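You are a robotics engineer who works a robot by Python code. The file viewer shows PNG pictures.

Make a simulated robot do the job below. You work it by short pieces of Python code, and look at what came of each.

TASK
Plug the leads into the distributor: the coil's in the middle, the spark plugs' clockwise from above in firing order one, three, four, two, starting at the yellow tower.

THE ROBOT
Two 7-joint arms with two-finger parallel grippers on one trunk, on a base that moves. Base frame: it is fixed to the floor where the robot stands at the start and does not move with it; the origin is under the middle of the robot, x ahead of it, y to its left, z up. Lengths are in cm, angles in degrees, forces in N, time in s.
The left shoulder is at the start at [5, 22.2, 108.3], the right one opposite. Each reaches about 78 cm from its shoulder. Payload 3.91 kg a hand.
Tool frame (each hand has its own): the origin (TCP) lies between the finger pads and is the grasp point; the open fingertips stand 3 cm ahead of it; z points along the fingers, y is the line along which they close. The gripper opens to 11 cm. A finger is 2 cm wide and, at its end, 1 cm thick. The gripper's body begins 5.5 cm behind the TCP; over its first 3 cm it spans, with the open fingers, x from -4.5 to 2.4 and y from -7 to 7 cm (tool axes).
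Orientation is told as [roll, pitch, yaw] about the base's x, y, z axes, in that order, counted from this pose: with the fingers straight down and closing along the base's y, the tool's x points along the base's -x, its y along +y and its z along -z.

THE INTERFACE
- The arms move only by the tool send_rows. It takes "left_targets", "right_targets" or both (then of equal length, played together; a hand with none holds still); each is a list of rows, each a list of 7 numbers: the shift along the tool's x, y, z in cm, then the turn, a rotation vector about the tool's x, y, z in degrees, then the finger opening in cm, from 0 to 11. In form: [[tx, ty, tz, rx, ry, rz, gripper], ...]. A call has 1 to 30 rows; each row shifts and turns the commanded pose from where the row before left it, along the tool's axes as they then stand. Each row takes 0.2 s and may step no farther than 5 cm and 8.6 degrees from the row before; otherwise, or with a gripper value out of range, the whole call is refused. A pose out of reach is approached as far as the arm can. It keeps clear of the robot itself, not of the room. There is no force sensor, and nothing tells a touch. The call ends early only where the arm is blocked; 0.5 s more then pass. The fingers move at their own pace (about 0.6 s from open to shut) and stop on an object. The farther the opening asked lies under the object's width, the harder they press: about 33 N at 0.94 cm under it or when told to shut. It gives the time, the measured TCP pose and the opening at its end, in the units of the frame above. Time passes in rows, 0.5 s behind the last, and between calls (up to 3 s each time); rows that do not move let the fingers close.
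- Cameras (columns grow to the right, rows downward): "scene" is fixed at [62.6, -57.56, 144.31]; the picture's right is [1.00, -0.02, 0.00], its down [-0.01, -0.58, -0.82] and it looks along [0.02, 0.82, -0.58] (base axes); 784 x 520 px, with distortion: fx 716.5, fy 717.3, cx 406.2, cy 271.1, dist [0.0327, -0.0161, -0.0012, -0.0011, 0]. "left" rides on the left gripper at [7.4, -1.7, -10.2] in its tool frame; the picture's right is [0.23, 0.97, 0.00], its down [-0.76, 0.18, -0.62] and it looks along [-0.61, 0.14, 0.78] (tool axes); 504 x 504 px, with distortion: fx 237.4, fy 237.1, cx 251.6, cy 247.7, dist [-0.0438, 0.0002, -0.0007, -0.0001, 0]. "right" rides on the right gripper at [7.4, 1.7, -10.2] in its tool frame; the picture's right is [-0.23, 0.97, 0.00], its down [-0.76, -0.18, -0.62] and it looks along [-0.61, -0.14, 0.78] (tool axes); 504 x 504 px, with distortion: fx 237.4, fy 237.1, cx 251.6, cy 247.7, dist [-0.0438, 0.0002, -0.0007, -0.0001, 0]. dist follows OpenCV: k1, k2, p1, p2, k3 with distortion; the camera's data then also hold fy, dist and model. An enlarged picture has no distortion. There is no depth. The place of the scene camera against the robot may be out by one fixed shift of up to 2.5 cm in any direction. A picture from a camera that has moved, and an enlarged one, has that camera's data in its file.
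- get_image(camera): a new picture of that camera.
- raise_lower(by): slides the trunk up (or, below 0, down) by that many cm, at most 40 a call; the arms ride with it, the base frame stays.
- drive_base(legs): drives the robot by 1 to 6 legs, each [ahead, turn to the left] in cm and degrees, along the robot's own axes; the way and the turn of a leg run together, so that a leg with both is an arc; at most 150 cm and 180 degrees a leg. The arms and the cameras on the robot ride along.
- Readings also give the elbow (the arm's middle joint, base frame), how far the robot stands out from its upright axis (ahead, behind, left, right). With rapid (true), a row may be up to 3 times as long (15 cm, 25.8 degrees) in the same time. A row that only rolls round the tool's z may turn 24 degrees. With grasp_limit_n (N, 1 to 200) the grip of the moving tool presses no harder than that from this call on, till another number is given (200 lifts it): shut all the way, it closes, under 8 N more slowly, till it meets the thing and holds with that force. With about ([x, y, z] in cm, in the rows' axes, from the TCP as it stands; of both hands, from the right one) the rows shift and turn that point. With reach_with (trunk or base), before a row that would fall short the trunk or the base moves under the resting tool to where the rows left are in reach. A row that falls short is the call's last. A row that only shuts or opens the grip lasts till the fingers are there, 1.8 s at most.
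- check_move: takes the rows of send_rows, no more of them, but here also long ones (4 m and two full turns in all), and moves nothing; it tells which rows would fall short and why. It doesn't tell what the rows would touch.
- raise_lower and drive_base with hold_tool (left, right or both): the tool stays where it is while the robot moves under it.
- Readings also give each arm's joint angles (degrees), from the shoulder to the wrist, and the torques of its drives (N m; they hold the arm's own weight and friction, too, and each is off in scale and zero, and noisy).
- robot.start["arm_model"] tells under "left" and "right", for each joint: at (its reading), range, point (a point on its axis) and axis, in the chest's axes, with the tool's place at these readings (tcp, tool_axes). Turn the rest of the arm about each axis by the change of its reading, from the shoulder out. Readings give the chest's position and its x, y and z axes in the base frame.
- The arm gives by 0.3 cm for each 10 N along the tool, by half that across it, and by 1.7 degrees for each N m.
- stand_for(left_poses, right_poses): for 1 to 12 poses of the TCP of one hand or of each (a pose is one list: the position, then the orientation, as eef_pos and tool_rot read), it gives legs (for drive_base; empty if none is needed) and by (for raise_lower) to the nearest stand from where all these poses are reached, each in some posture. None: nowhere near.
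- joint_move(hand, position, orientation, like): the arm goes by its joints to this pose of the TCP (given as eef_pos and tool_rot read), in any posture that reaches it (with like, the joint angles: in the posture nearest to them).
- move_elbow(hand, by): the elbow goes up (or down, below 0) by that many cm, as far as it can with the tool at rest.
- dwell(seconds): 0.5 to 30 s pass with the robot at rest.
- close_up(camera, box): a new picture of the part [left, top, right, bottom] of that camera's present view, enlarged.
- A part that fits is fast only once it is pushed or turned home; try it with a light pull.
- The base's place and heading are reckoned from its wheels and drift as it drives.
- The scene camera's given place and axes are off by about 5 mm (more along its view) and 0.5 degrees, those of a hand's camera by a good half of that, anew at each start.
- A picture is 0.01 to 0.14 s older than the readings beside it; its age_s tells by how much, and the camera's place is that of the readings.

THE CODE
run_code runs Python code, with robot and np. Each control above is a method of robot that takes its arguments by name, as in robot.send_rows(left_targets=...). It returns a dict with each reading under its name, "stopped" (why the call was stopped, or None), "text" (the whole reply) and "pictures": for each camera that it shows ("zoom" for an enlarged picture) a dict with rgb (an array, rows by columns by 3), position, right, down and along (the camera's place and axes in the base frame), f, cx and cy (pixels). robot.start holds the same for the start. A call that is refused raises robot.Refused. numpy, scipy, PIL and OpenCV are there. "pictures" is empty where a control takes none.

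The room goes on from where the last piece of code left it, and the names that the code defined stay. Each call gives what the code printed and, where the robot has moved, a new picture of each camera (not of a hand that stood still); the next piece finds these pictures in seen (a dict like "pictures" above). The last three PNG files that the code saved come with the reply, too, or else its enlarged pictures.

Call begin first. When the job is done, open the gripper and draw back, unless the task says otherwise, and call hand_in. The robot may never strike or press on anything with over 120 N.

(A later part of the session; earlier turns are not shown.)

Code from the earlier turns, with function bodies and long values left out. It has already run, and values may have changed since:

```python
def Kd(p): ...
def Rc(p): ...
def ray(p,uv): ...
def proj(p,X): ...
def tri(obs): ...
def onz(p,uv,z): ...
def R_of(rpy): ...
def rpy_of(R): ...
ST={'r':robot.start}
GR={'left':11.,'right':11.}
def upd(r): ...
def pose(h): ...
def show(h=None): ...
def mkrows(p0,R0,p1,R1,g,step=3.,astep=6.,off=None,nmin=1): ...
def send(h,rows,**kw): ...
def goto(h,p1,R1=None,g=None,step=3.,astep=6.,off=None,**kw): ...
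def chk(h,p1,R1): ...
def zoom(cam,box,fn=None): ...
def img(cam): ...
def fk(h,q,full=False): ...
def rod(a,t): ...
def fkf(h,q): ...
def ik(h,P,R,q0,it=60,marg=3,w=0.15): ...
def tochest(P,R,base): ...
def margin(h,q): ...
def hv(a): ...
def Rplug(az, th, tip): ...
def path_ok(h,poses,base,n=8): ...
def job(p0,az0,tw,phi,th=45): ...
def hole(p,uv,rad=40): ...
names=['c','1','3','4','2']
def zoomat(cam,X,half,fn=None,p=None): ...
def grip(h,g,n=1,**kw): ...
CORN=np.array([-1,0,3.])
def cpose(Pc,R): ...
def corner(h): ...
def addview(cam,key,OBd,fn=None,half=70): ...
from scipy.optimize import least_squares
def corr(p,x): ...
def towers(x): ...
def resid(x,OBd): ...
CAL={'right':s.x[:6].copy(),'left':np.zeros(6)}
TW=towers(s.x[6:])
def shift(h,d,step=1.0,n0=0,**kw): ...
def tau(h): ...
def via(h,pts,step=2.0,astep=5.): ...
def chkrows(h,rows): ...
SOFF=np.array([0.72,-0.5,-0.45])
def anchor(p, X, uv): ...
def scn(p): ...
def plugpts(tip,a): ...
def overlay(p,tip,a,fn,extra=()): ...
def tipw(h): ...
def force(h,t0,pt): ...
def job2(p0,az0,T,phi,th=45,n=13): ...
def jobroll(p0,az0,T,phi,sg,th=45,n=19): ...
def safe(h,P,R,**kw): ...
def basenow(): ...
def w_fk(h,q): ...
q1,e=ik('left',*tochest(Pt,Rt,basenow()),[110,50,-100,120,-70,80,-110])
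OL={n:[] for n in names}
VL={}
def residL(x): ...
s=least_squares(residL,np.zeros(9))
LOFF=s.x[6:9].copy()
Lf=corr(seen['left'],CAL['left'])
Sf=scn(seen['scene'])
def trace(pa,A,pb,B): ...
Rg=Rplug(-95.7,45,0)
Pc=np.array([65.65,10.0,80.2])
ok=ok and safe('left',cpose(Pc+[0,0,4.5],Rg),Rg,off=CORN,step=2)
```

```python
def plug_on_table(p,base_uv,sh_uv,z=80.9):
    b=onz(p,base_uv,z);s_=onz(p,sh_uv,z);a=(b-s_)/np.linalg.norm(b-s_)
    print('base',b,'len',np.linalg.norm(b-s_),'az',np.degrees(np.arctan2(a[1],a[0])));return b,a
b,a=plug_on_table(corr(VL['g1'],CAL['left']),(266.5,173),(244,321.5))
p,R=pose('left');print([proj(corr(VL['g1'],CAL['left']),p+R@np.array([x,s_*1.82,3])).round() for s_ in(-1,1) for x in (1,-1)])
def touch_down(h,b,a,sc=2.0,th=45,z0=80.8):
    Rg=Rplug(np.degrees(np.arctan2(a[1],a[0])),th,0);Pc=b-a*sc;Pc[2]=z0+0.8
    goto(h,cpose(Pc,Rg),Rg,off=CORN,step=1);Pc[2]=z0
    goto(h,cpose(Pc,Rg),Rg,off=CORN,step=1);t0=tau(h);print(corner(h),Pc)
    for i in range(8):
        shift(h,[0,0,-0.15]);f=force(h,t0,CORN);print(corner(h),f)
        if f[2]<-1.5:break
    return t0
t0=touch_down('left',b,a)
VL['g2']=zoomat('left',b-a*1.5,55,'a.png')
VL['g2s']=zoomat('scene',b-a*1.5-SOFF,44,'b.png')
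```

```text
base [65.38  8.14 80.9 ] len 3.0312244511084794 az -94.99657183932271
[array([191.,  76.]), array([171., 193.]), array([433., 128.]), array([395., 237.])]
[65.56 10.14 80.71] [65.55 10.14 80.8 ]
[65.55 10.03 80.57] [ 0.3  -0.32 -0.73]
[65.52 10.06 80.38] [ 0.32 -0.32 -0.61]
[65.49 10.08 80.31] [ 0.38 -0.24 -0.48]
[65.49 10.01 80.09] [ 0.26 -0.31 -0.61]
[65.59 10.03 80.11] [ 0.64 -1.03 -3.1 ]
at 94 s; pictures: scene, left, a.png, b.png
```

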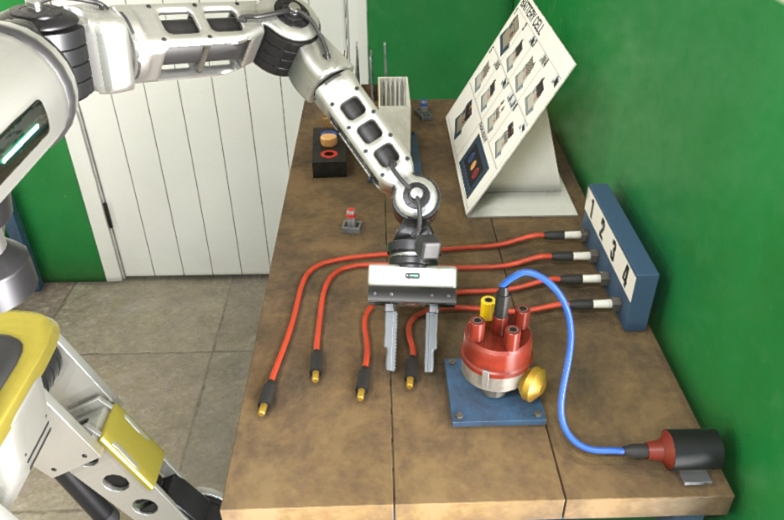

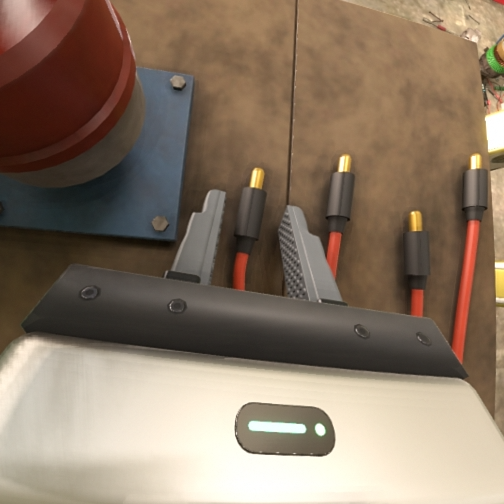

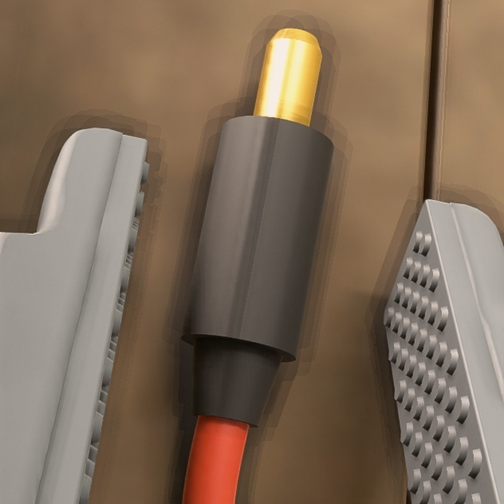

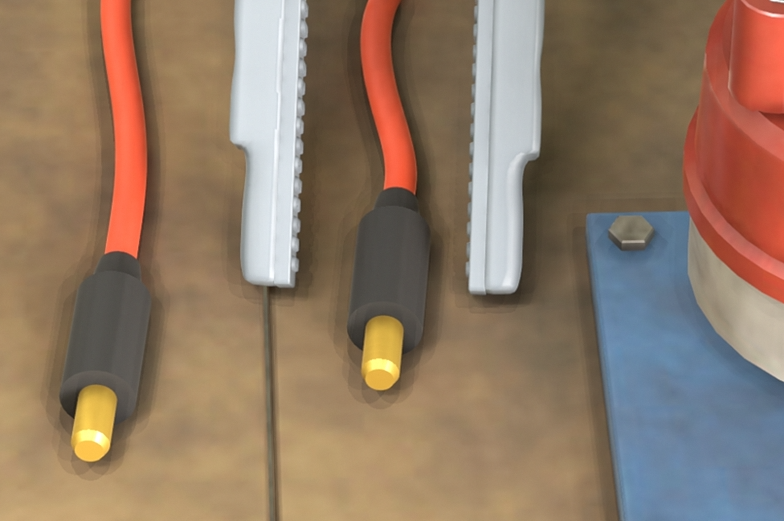

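```python
shift('left',[0.05,0,0.2]);print(corner('left'),force('left',t0,CORN))
grip('left',2.0,2);grip('left',0.0,3);show('left')
VL['g3']=zoom('left',[200,145,310,255],'a.png')
Rg=pose('left')[1]
rows=via('left',[([65.8,11,86],Rg),([68,14,95],Rplug(-97,45,10)),([72,14,101],Rplug(-100,45,20))])
print(chkrows('left',rows));send('left',rows);show('left')
VL['g4']=zoom('left',[200,145,310,255],'b.png')
```

```text
[65.52 10.12 80.1 ] [-0.1   1.16  1.38]
left [65.64, 11.45, 83.02] [-0.6, 45.6, 85.0] gap 1.42 q [84.7, 41.1, -121.8, 85.6, -30.8, 37.4, -93.5] elb [49.03, 40.64, 113.22] tau [17.47, -0.1, 5.69, 0.11, 0.42, -0.06, -0.02]
t 96.0 base [20.99, -0.42, 0.0] chest [20.78, -0.19, 116.4] out [51.3, 29.3, 47.9, 58.2]
every row is in reach
left [72.32, 14.23, 104.08] [0.4, 24.5, 80.0] gap 1.42 q [116.0, 32.6, -123.9, 77.1, -39.9, 68.7, -72.0] elb [49.63, 36.52, 126.78] tau [19.44, -1.85, 6.2, -2.02, 0.45, -0.16, -0.04]
t 99.1 base [20.99, -0.42, 0.0] chest [20.79, -0.18, 116.44] out [58.2, 29.3, 44.3, 58.1]
at 99 s; pictures: scene, left, a.png, b.png
```

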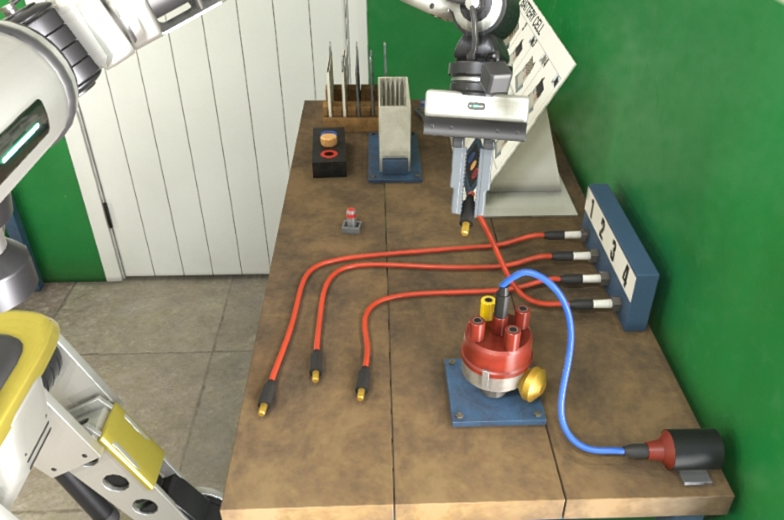

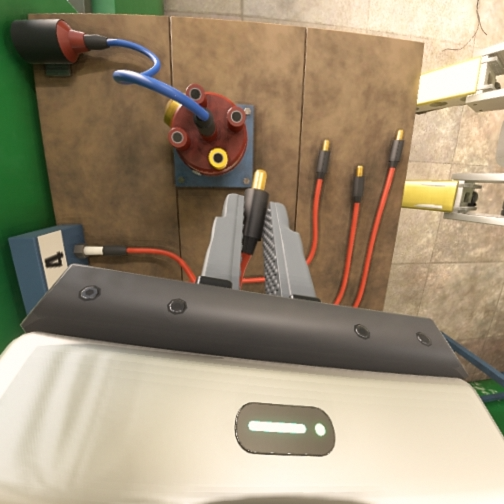

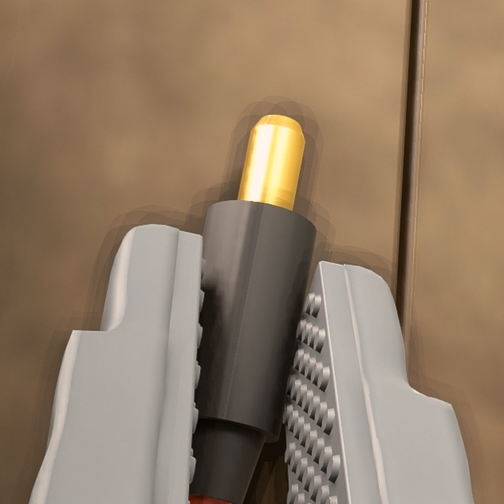

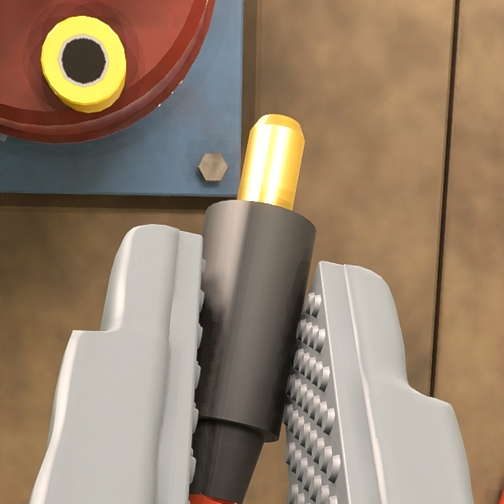

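```python
rows=via('left',[([81,12,102],Rplug(-115,45,25)),([82.5,7,102],Rplug(-135,45,35))],step=1.5,astep=4)
t=chkrows('left',rows);print(t)
if 'every' in t: send('left',rows)
show('left')
VL['g5']=zoomat('scene',TW['c']+[4,4,2]-SOFF,90,'a.png')
```

```text
left hand would fall short: row 9, 10, 11, 12, 13 (row 9: joint 4 at its end (1 is at the shoulder); short by 1.0 cm and 4.0 degrees; no clear posture reaches the last pose from here; it does with the base 10.0 cm ahead and 0.0 to the left; it does with the tool turned by [-21.0, -21.0, 5.0] degrees about the base axes; with reach_with the robot looks for a place from which the rows are in reach)
left [72.32, 14.23, 104.08] [0.4, 24.5, 80.0] gap 1.42 q [116.0, 32.6, -123.9, 77.1, -39.9, 68.7, -72.0] elb [49.63, 36.52, 126.78] tau [19.44, -1.85, 6.2, -2.02, 0.45, -0.16, -0.04]
t 99.1 base [20.99, -0.42, 0.0] chest [20.79, -0.18, 116.44] out [58.2, 29.3, 44.3, 58.1]
at 99 s; pictures: scene, a.png
```

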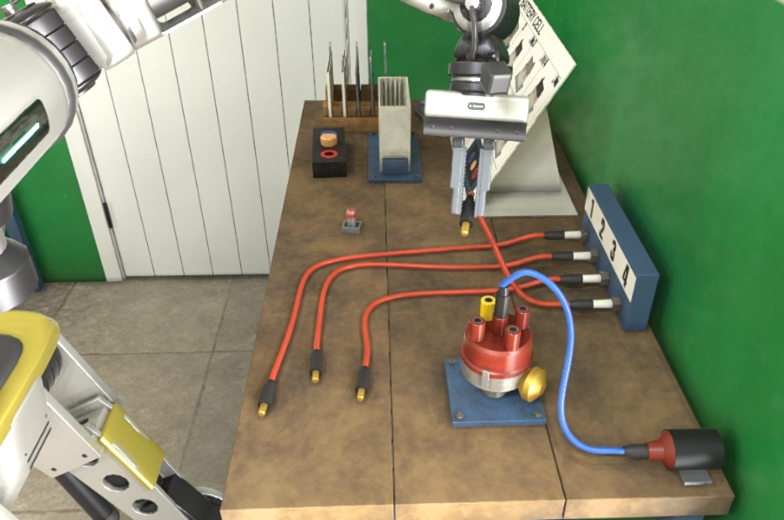

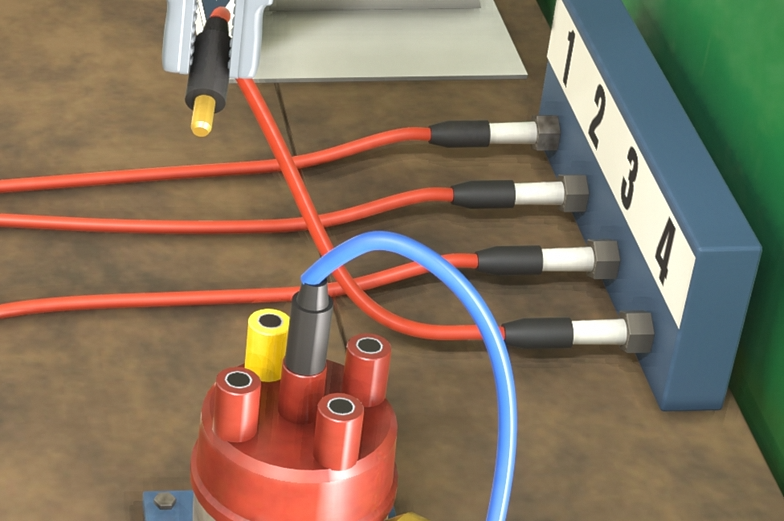

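```python
rows=via('left',[([79.5,12,102],Rplug(-120,45,45)),([81,6,102],Rplug(-135,45,52))],step=1.5,astep=4)
t=chkrows('left',rows);print(t)
if 'every' in t: send('left',rows)
show('left')
VL['g5']=zoomat('scene',TW['c']+[4,4,2]-SOFF,90,'a.png')
```

```text
every row is in reach
left [79.87, 4.93, 104.84] [-0.2, -6.7, 45.1] gap 1.41 q [110.0, -2.9, -124.6, 41.2, -56.8, 82.7, -98.5] elb [54.11, 18.95, 125.72] tau [23.02, 1.21, 3.18, -2.54, -0.26, -0.32, 0.0]
t 102.4 base [20.99, -0.42, 0.0] chest [20.8, -0.2, 116.43] out [64.3, 29.3, 29.3, 58.2]
at 102 s; pictures: scene, left, a.png
```

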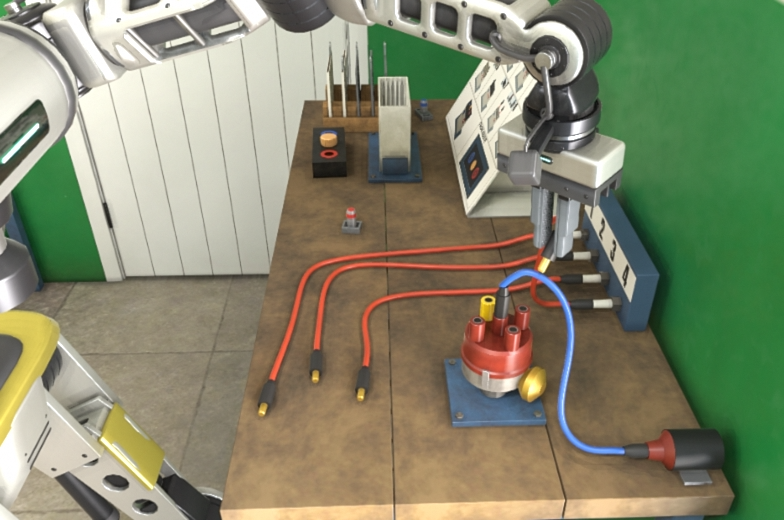

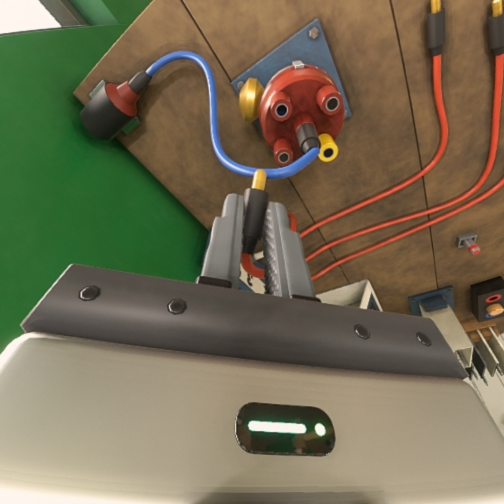

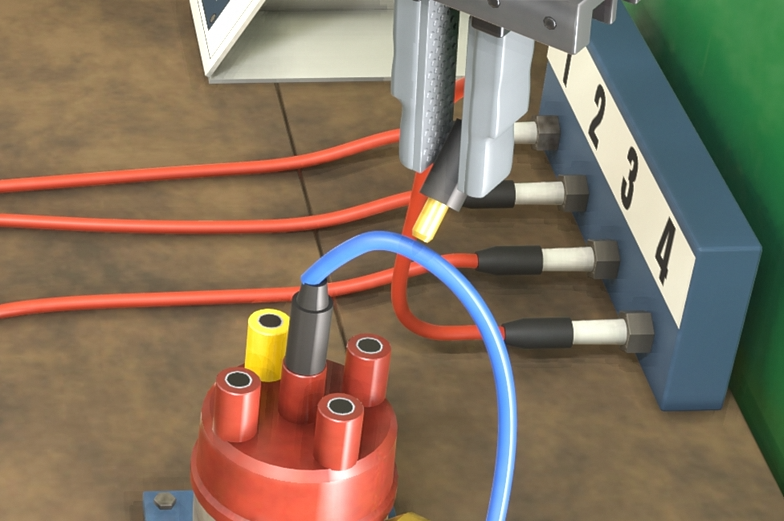

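```python
rows=via('left',[([81,2.5,101.2],Rplug(-148,45,56)),([79.3,0.8,99.3],Rplug(-159,45,70))],step=1.0,astep=3)
t=chkrows('left',rows);print(t)
if 'every' in t: send('left',rows)
show('left')
VL['g5']=zoomat('scene',TW['c']+[4,4,2]-SOFF,90,'a.png')
VL['g6']=zoom('left',[170,100,340,270],'b.png')
```

```text
every row is in reach
left [77.3, 0.34, 101.45] [0.0, -25.3, 21.0] gap 1.41 q [116.2, -3.7, -128.0, 68.8, -75.5, 64.1, -93.0] elb [52.69, 18.59, 128.37] tau [21.79, 1.63, 4.96, -3.15, -0.44, -0.39, -0.1]
t 105.0 base [20.99, -0.42, 0.0] chest [20.8, -0.17, 116.43] out [59.2, 29.3, 29.3, 58.1]
at 105 s; pictures: scene, left, a.png, b.png
```

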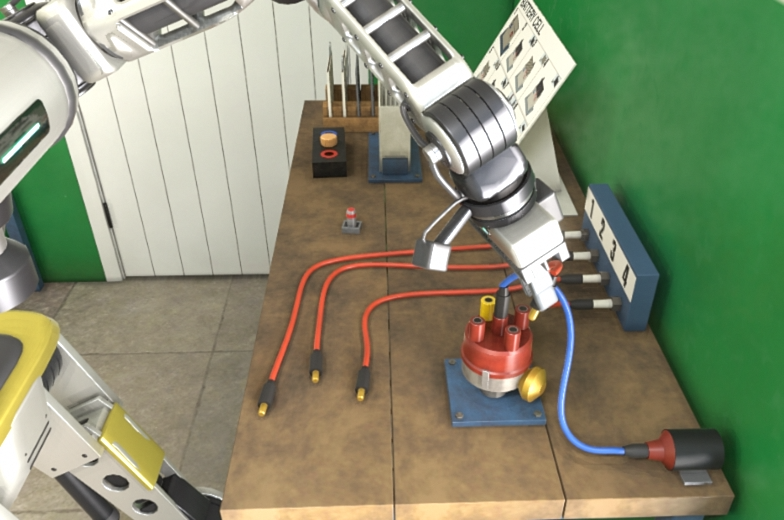

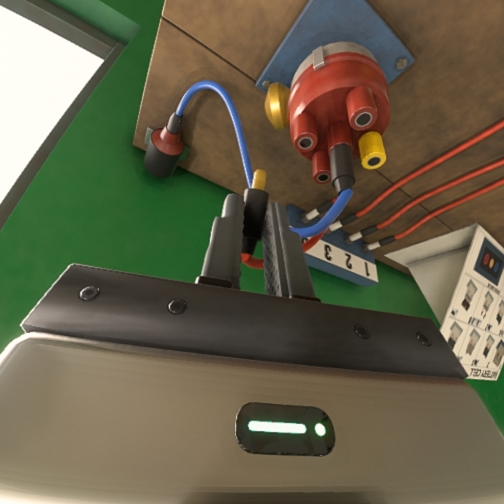

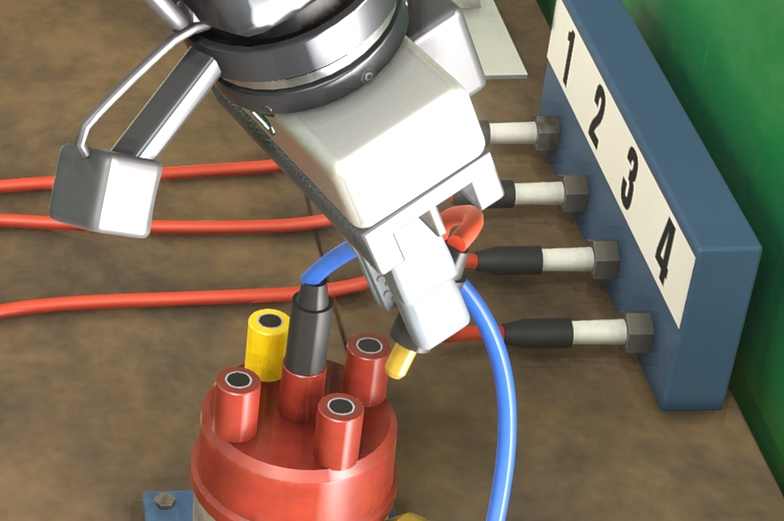

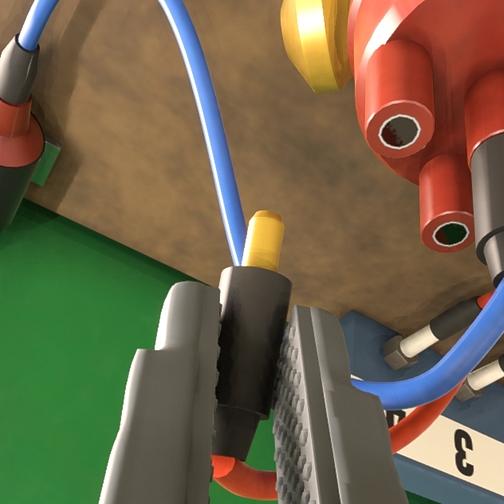

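```python
TIPT=np.array([1.95,0,4.93]);T=TW['4']+LOFF*0.5
def tip_pose(X,R): return np.array(X)-R@TIPT
def via_tip(h,pts,step=1.0,astep=3.):
    p,R=pose(h);rows=[]
    for X,R_ in pts:
        P=tip_pose(X,R_);rows+=mkrows(p,R,P,R_,GR[h],step,astep,TIPT);p,R=P,R_
    return rows
Ri=Rplug(-159,45,90)
rows=via_tip('left',[(T+[0.3,-2.2,1.8],Ri),(T+[0.15,-0.4,1.0],Ri)])
t=chkrows('left',rows);print(t)
if 'every' in t: send('left',rows)
show('left');print(tipw('left')-T)
VL['h1']=zoomat('left',T+[0,0,2],55,'a.png')
VL['h1s']=zoomat('scene',T+[0,0,3]-SOFF,44,'b.png')
```

```text
every row is in reach
left [74.73, 2.05, 98.34] [0.2, -45.1, 20.8] gap 1.41 q [115.0, -1.8, -129.1, 89.6, -108.3, 67.8, -61.8] elb [53.08, 19.69, 127.64] tau [19.15, 1.81, 4.81, -2.25, -0.72, 0.12, -0.08]
t 107.6 base [20.99, -0.42, 0.0] chest [20.67, -0.08, 116.24] out [57.2, 29.3, 29.3, 58.2]
[ 0.11 -0.61  1.2 ]
at 108 s; pictures: scene, left, a.png, b.png
```

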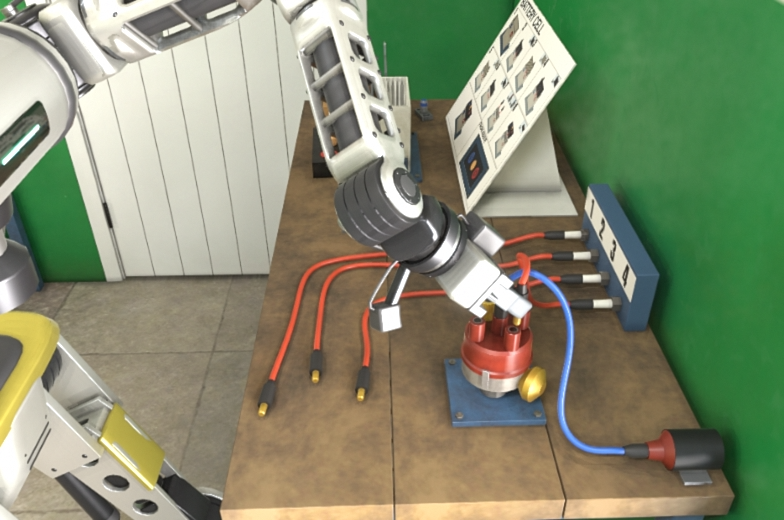

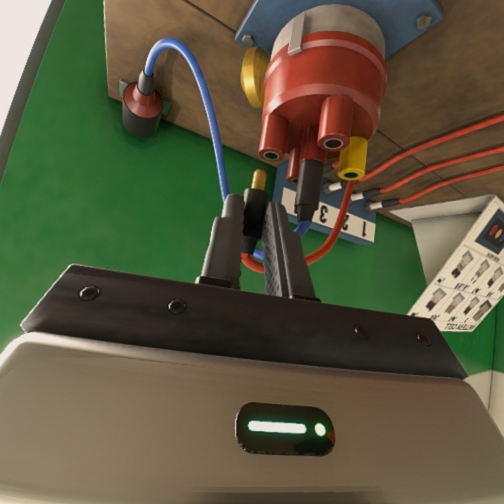

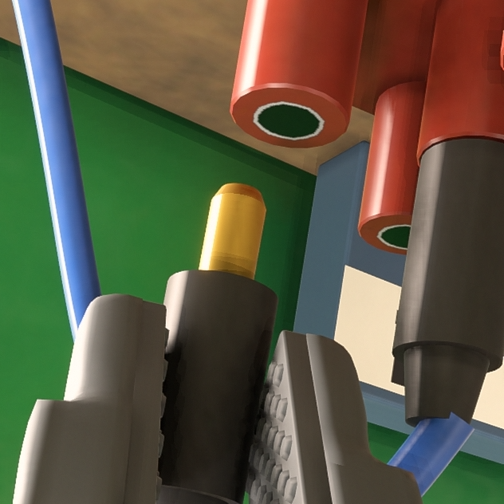

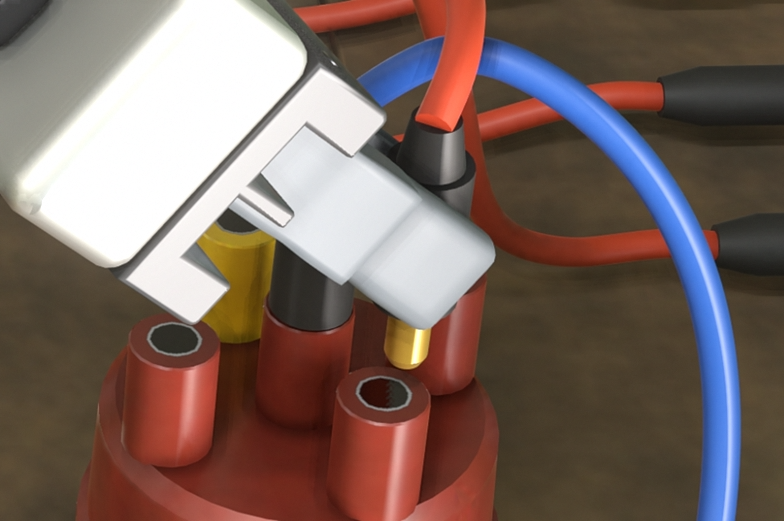

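```python
def measure(h,pv,ps,T,hh,th_,hs,ts,show_=True,a=(0,0,-1)):
    ph=corr(pv,CAL[h]);q=scn(ps)
    print('hole pred',proj(ph,T).round(),proj(q,T).round())
    ph=anchor(ph,T,hh);q=anchor(q,T,hs)
    tip,e=tri([(ph,th_),(q,ts)]);print('tip-hole',tip-T,e)
    if show_: overlay(ph,tip,a,'a.png',[T]);overlay(q,tip,a,'b.png',[T])
    return tip
tip=measure('left',VL['h1'],VL['h1s'],T,(289,120),(240.5,189),(384,393),(405.5,360))
```

```text
hole pred [276. 123.] [380. 384.]
tip-hole [ 0.23 -0.48  1.18] [0.01, 0.01]
at 108 s; pictures: a.png, b.png
```

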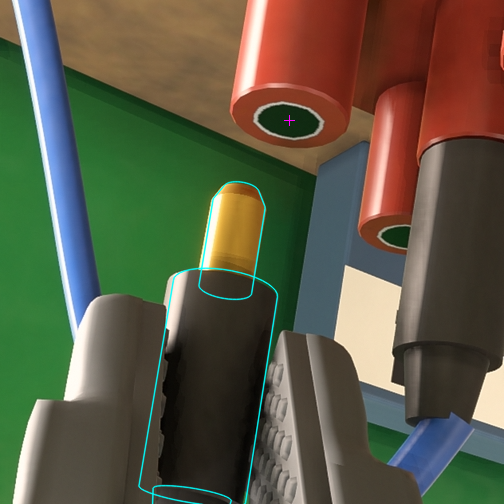

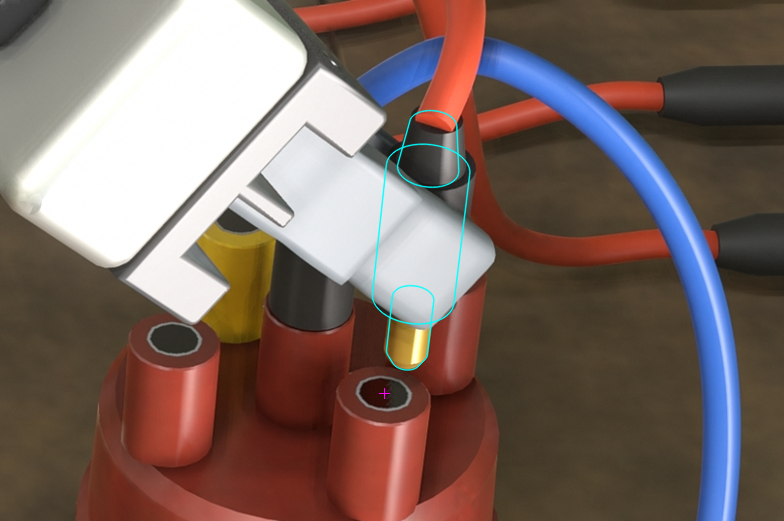

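```python
shift('left',[-0.23,0.48,-0.3],step=0.4);shift('left',[0,0,-0.45],step=0.3)
VL['h2']=zoomat('left',T+[0,0.3,1.5],46,'a.png')
VL['h2s']=zoomat('scene',T+[0,0,2]-SOFF,44,'b.png');print(tipw('left')-T)
```

```text
[-0.05 -0.01  0.44]
at 109 s; pictures: scene, left, a.png, b.png
```

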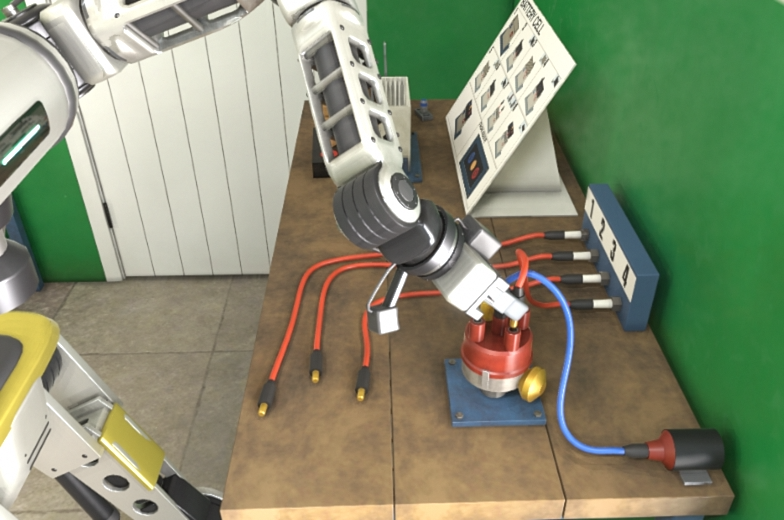

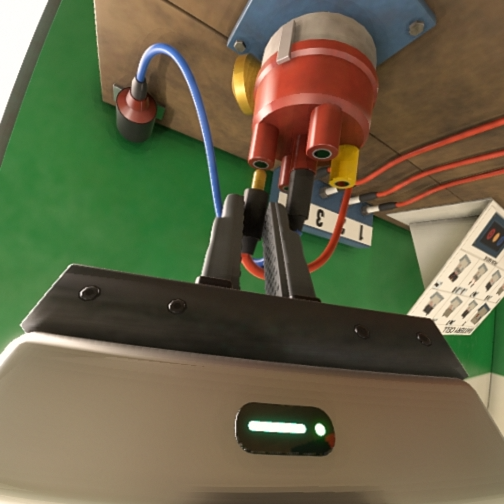

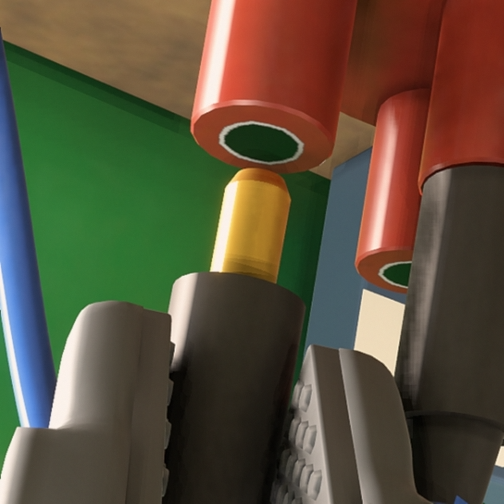

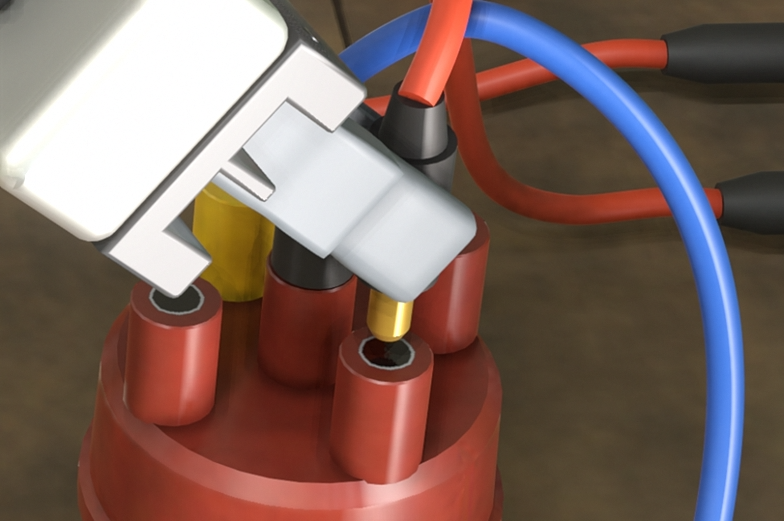

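```python
tip=measure('left',VL['h2'],VL['h2s'],T,(261,143),(258,172),(386.5,352),(389,333),show_=False)
t0=tau('left');c00=tipw('left')
shift('left',[T[0]-tip[0],T[1]-tip[1],-0.3]);print(tipw('left')-c00,force('left',t0,TIPT))
for i in range(5):
    shift('left',[0,0,-0.3]);f=force('left',t0,TIPT);d=tipw('left')-c00;print(d,f)
    if np.linalg.norm(f)>7 or d[2]<-1.15:break
VL['h3']=zoomat('left',T+[0,0.3,1.5],46,'a.png')
VL['h3s']=zoomat('scene',T+[0,0,2]-SOFF,44,'b.png');show('left')
```

```text
hole pred [255. 123.] [383. 343.]
tip-hole [0.02 0.05 0.38] [0.03, 0.03]
[-0.02 -0.05 -0.33] [-0.16 -0.12 -0.48]
[-0.06  0.05 -0.6 ] [-0.43 -0.15 -0.54]
[-0.07  0.03 -0.73] [ 0.55 -0.95 -3.17]
[ 0.04 -0.09 -0.98] [ 0.62 -1.31 -4.81]
[-0.03  0.01 -1.24] [ 0.49 -1.3  -4.93]
left [74.52, 2.65, 96.33] [0.1, -45.4, 21.0] gap 1.41 q [112.0, -1.2, -129.6, 90.2, -111.9, 68.2, -59.5] elb [53.67, 20.07, 126.35] tau [15.68, -0.08, 4.23, -1.38, -0.31, -0.44, 0.0]
t 112.3 base [20.99, -0.42, 0.0] chest [20.64, -0.06, 116.21] out [57.0, 29.3, 29.3, 58.1]
at 112 s; pictures: scene, left, a.png, b.png
```

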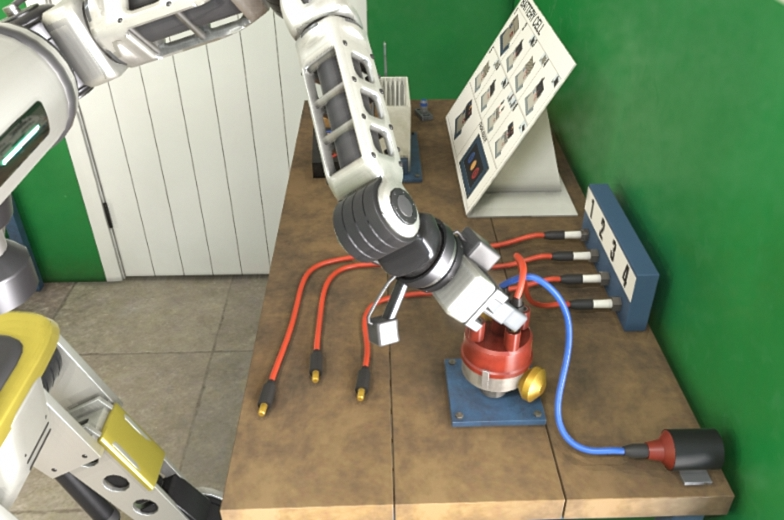

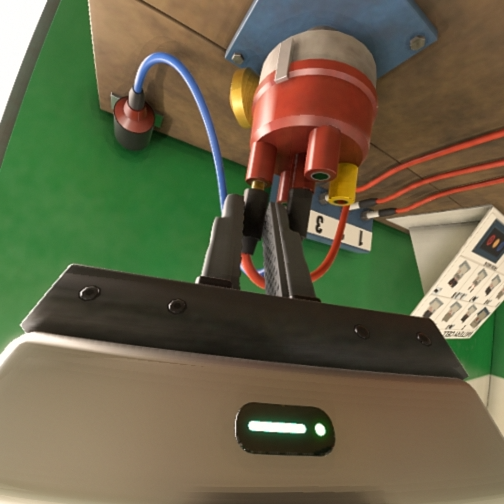

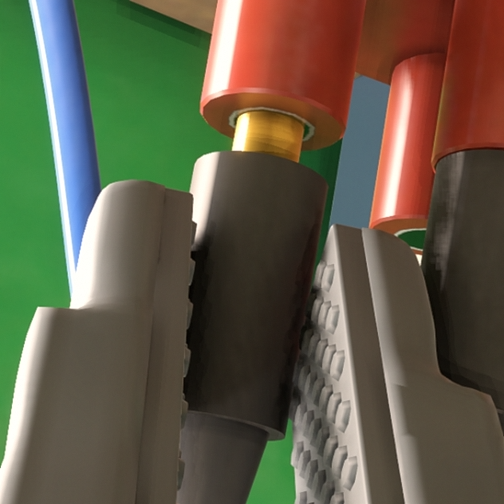

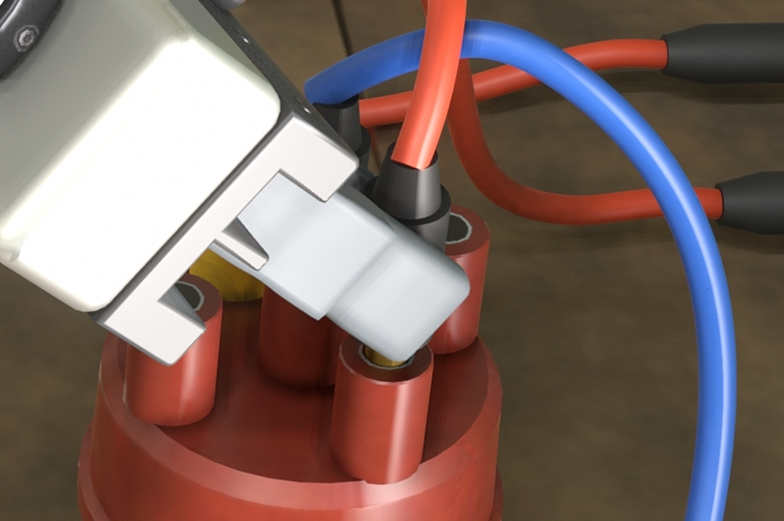

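```python
shift('left',[0,0.03,0.35]);print(tipw('left')-c00,force('left',t0,TIPT))
grip('left',1.95,3);P4,R4=pose('left');print(P4,ST['r']['left_finger_gap'],force('left',t0,TIPT))
VL['h4']=zoomat('left',T+[0,0.3,1.5],46,'c.png')
shift('left',-R4[:,2]*3,step=0.6);shift('left',-R4[:,2]*4+[0,0,2],step=2);show('left')
VL['k1']=zoomat('scene',TW['c']+[3,4,2]-SOFF,80,'a.png')
VL['k2']=zoomat('left',TW['c']+[0,0,2],80,'b.png')
```

```text
[-0.04  0.01 -1.24] [-4.06 -1.69  5.68]
[74.54  2.59 96.51] 1.95 [-0.67 -0.55  0.46]
left [69.95, 0.75, 103.34] [0.2, -44.7, 20.8] gap 1.94 q [121.7, 0.1, -121.6, 98.8, -103.6, 75.5, -60.2] elb [51.96, 20.46, 131.11] tau [16.62, 1.91, 4.39, -2.32, -0.6, 0.29, 0.01]
t 116.3 base [20.99, -0.42, 0.0] chest [20.68, -0.07, 116.21] out [52.6, 29.3, 29.3, 58.2]
at 116 s; pictures: scene, left, c.png, a.png, b.png
```

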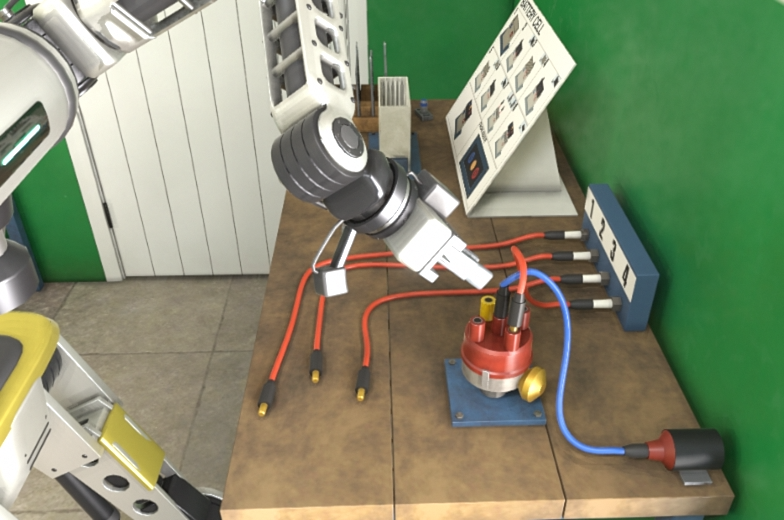

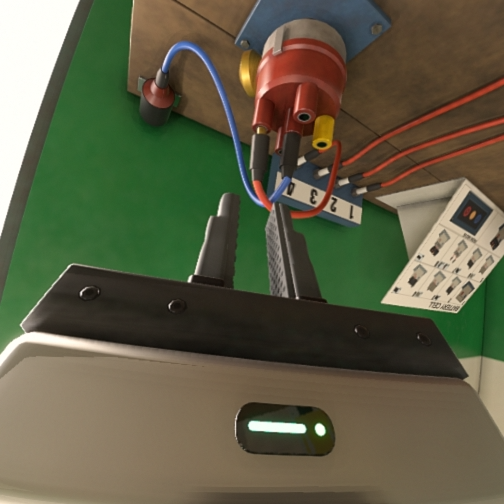

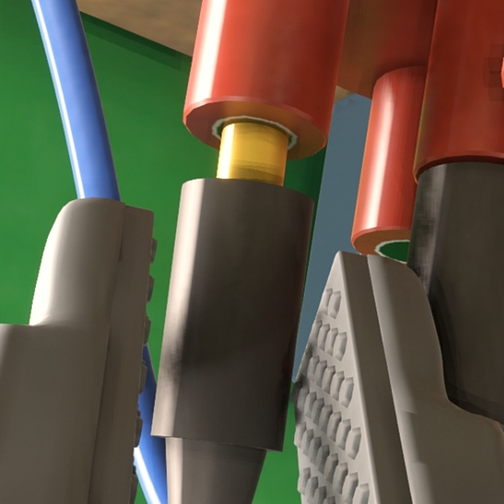

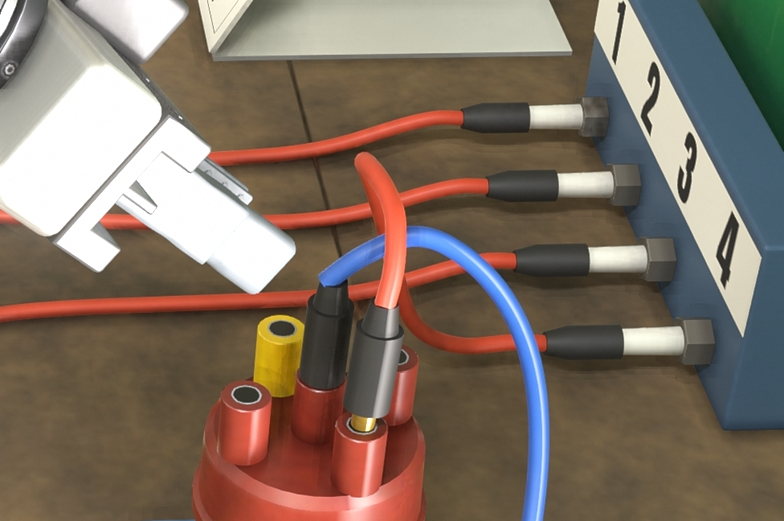

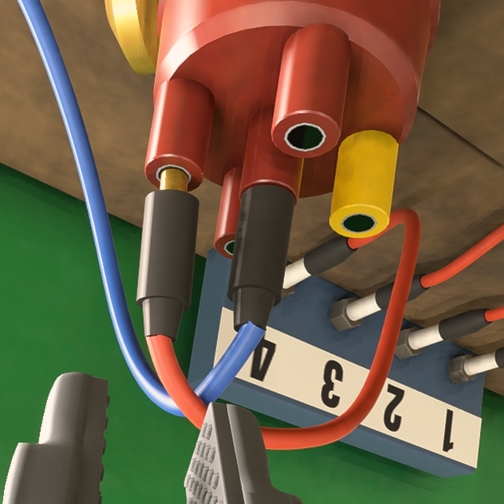

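```python
Lf=corr(VL['k2'],CAL['left']);Sf=scn(VL['k1'])
trace(Lf,[(160,340),(200,410),(250,435),(300,438),(350,415),(385,360),(400,290),(408,220),(370,225)],Sf,[(385,305),(394,250),(394,205),(378,170),(364,160),(366,185),(385,235),(400,290),(415,325),(450,342),(500,345),(545,343)])
GR['left']=3.4
Rg=Rplug(-95,45,0);Pc=np.array([59.4,8.3,80.2])
ok=safe('left',cpose([63,3,104],Rplug(-140,45,70)),Rplug(-140,45,70),off=CORN)
ok=ok and safe('left',cpose(Pc+[0,0,15],Rg),Rg,off=CORN)
ok=ok and safe('left',cpose(Pc+[0,0,4.5],Rg),Rg,off=CORN,step=2)
show('left');print(corner('left'))
VL['g1']=zoomat('left',Pc+[0,0,2],60,'a.png')
VL['k3']=zoomat('scene',TW['c']+[3,4,2]-SOFF,80,'b.png')
```

```text
(160, 340) [386. 296.] [77.21  4.31 96.91] [0.0, 0.0]
(200, 410) [381. 225.] [77.14  6.03 98.6 ] [0.0, 0.0]
(250, 435) [384. 184.] [77.6   8.37 98.68] [0.01, 0.01]
(300, 438) [369. 164.] [77.37 10.27 98.28] [0.0, 0.0]
(350, 415) [367. 162.] [77.84 12.84 96.63] [0.01, 0.01]
(385, 360) [389. 194.] [79.43 15.91 93.09] [0.01, 0.01]
(400, 290) [393. 256.] [80.11 16.97 89.36] [0.01, 0.01]
(408, 220) [414. 324.] [81.7  18.64 84.66] [0.01, 0.01]
(370, 225) [435. 335.] [82.14 16.72 85.56] [0.0, 0.0]
left [59.35, 9.62, 87.55] [0.7, 45.2, 85.2] gap 3.43 q [80.8, 52.0, -108.5, 106.6, -58.9, 37.5, -65.9] elb [45.27, 44.23, 112.74] tau [15.49, 0.71, 5.79, 1.06, 0.28, -0.38, 0.02]
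t 122.6 base [20.99, -0.42, 0.0] chest [20.71, -0.02, 116.26] out [45.1, 29.3, 51.4, 58.2]
[59.19  8.2  84.73]
at 123 s; pictures: scene, left, a.png, b.png
```

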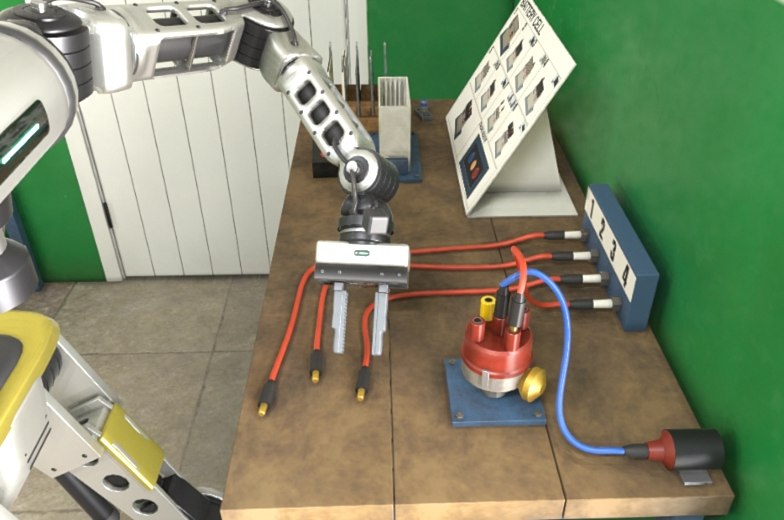

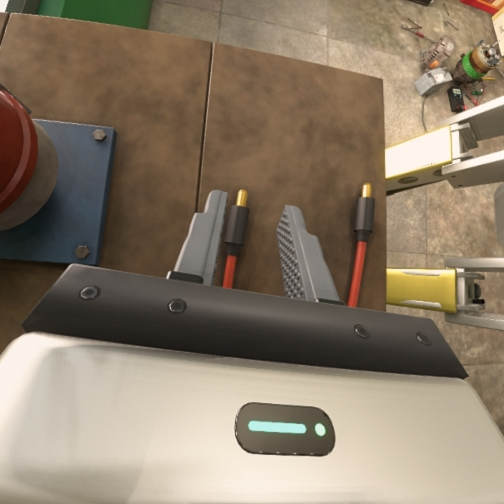

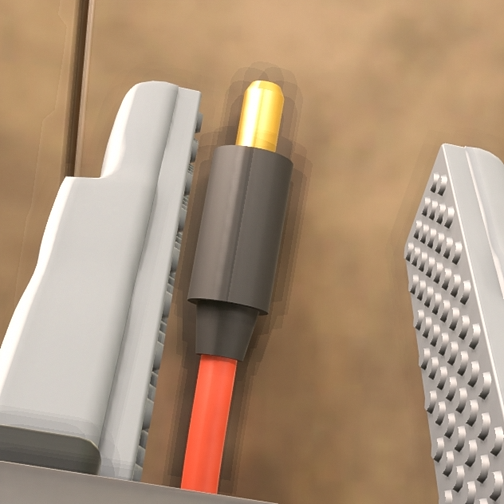

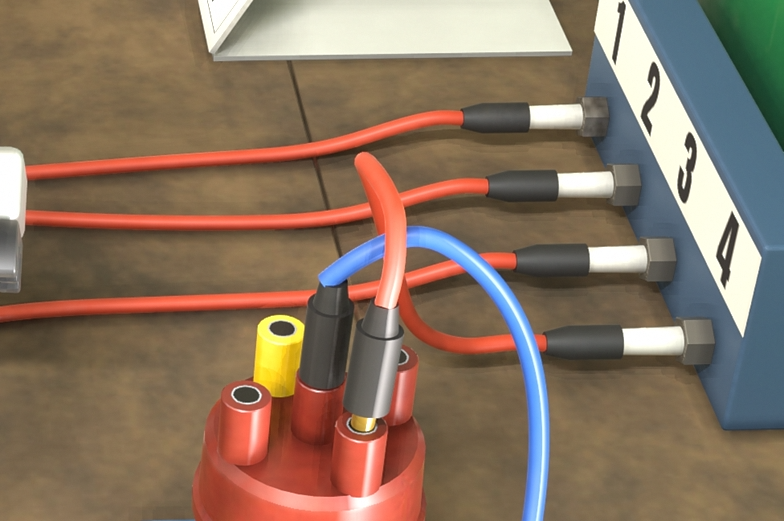

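```python
b,a=plug_on_table(corr(VL['g1'],CAL['left']),(252.5,155.5),(227.5,308))
t0=touch_down('left',b,a,z0=80.6)
VL['g2']=zoom('left',[200,145,310,255],'a.png')
```

```text
base [59.45  6.16 80.9 ] len 3.061755196926484 az -94.6258194012241
[59.59  8.14 80.89] [59.61  8.15 80.6 ]
[59.72  8.08 80.59] [-0.07 -0.64 -1.08]
[59.62  8.19 80.41] [-0.04 -0.71 -1.19]
[59.71  8.16 80.24] [-0.   -0.85 -1.25]
[59.69  8.06 80.03] [ 0.   -0.81 -1.24]
[59.74  8.03 80.05] [-0.33 -0.09 -0.51]
[59.76  8.04 80.04] [ 0.14 -1.99 -6.48]
at 128 s; pictures: scene, left, a.png
```

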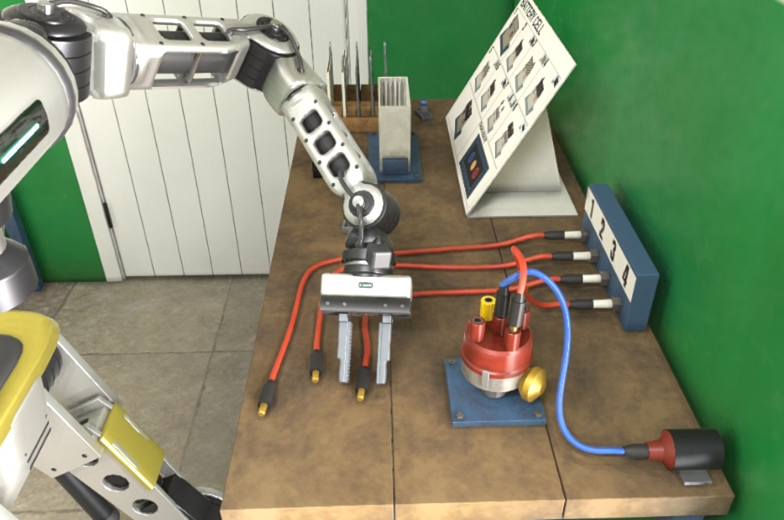

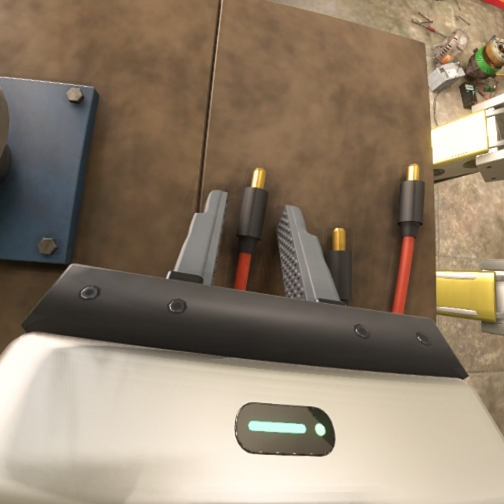

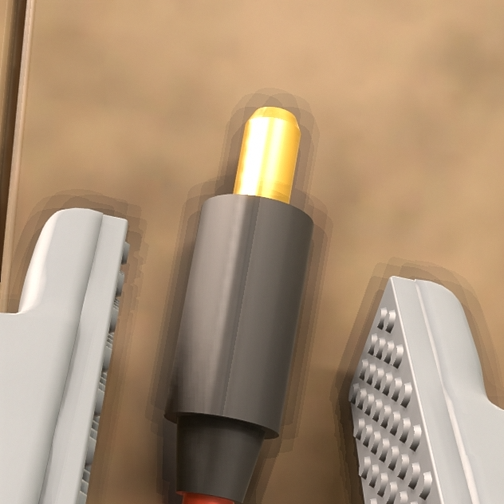

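```python
shift('left',[-0.03,0,0.36]);print(corner('left'),force('left',t0,CORN))
grip('left',2.0,2);grip('left',0.0,3);show('left')
VL['g3']=zoom('left',[200,145,310,255],'a.png')
Rg=pose('left')[1]
def Rroll(az,ang): return Rplug(az,45,0)@rod([0,0,1],np.radians(ang))
print(np.abs(Rroll(-80,-180)-Rplug(100,45,90)).max())
rows=via('left',[([60,9,86],Rg),([63,12,93],Rroll(-90,-20))])
t=chkrows('left',rows);print(t)
if 'every' in t: send('left',rows)
rows=via('left',[([66,13,96],Rroll(-85,-100)),([69,13,98],Rroll(-80,-180))],astep=6)
t=chkrows('left',rows);print(t,len(rows))
if 'every' in t: send('left',rows)
show('left')
VL['g4']=zoom('left',[200,145,310,255],'b.png')
VL['k3']=zoomat('scene',TW['c']+[-1,6,2]-SOFF,100,'c.png')
```

```text
[59.73  8.13 80.08] [-0.35  0.73  0.7 ]
left [59.78, 9.45, 82.78] [-0.1, 45.1, 85.3] gap 1.43 q [73.9, 49.0, -107.7, 100.6, -58.9, 34.7, -71.3] elb [45.67, 43.75, 109.71] tau [15.5, 0.73, 5.79, 1.18, 0.37, -0.36, -0.02]
t 129.8 base [20.99, -0.42, 0.0] chest [20.71, -0.02, 116.26] out [45.5, 29.3, 50.3, 58.2]
1.1102230246251565e-16
every row is in reach
every row is in reach 28
left [68.43, 15.77, 99.36] [-0.1, -45.0, -80.0] gap 1.43 q [112.3, 52.7, -127.0, 98.8, -35.0, 41.2, 113.2] elb [43.96, 44.79, 122.43] tau [15.95, -2.3, 6.87, -0.79, 0.61, -0.19, 0.01]
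t 138.2 base [20.99, -0.42, 0.0] chest [20.72, -0.01, 116.24] out [52.9, 29.3, 52.2, 58.2]
at 138 s; pictures: scene, left, a.png, b.png, c.png
```

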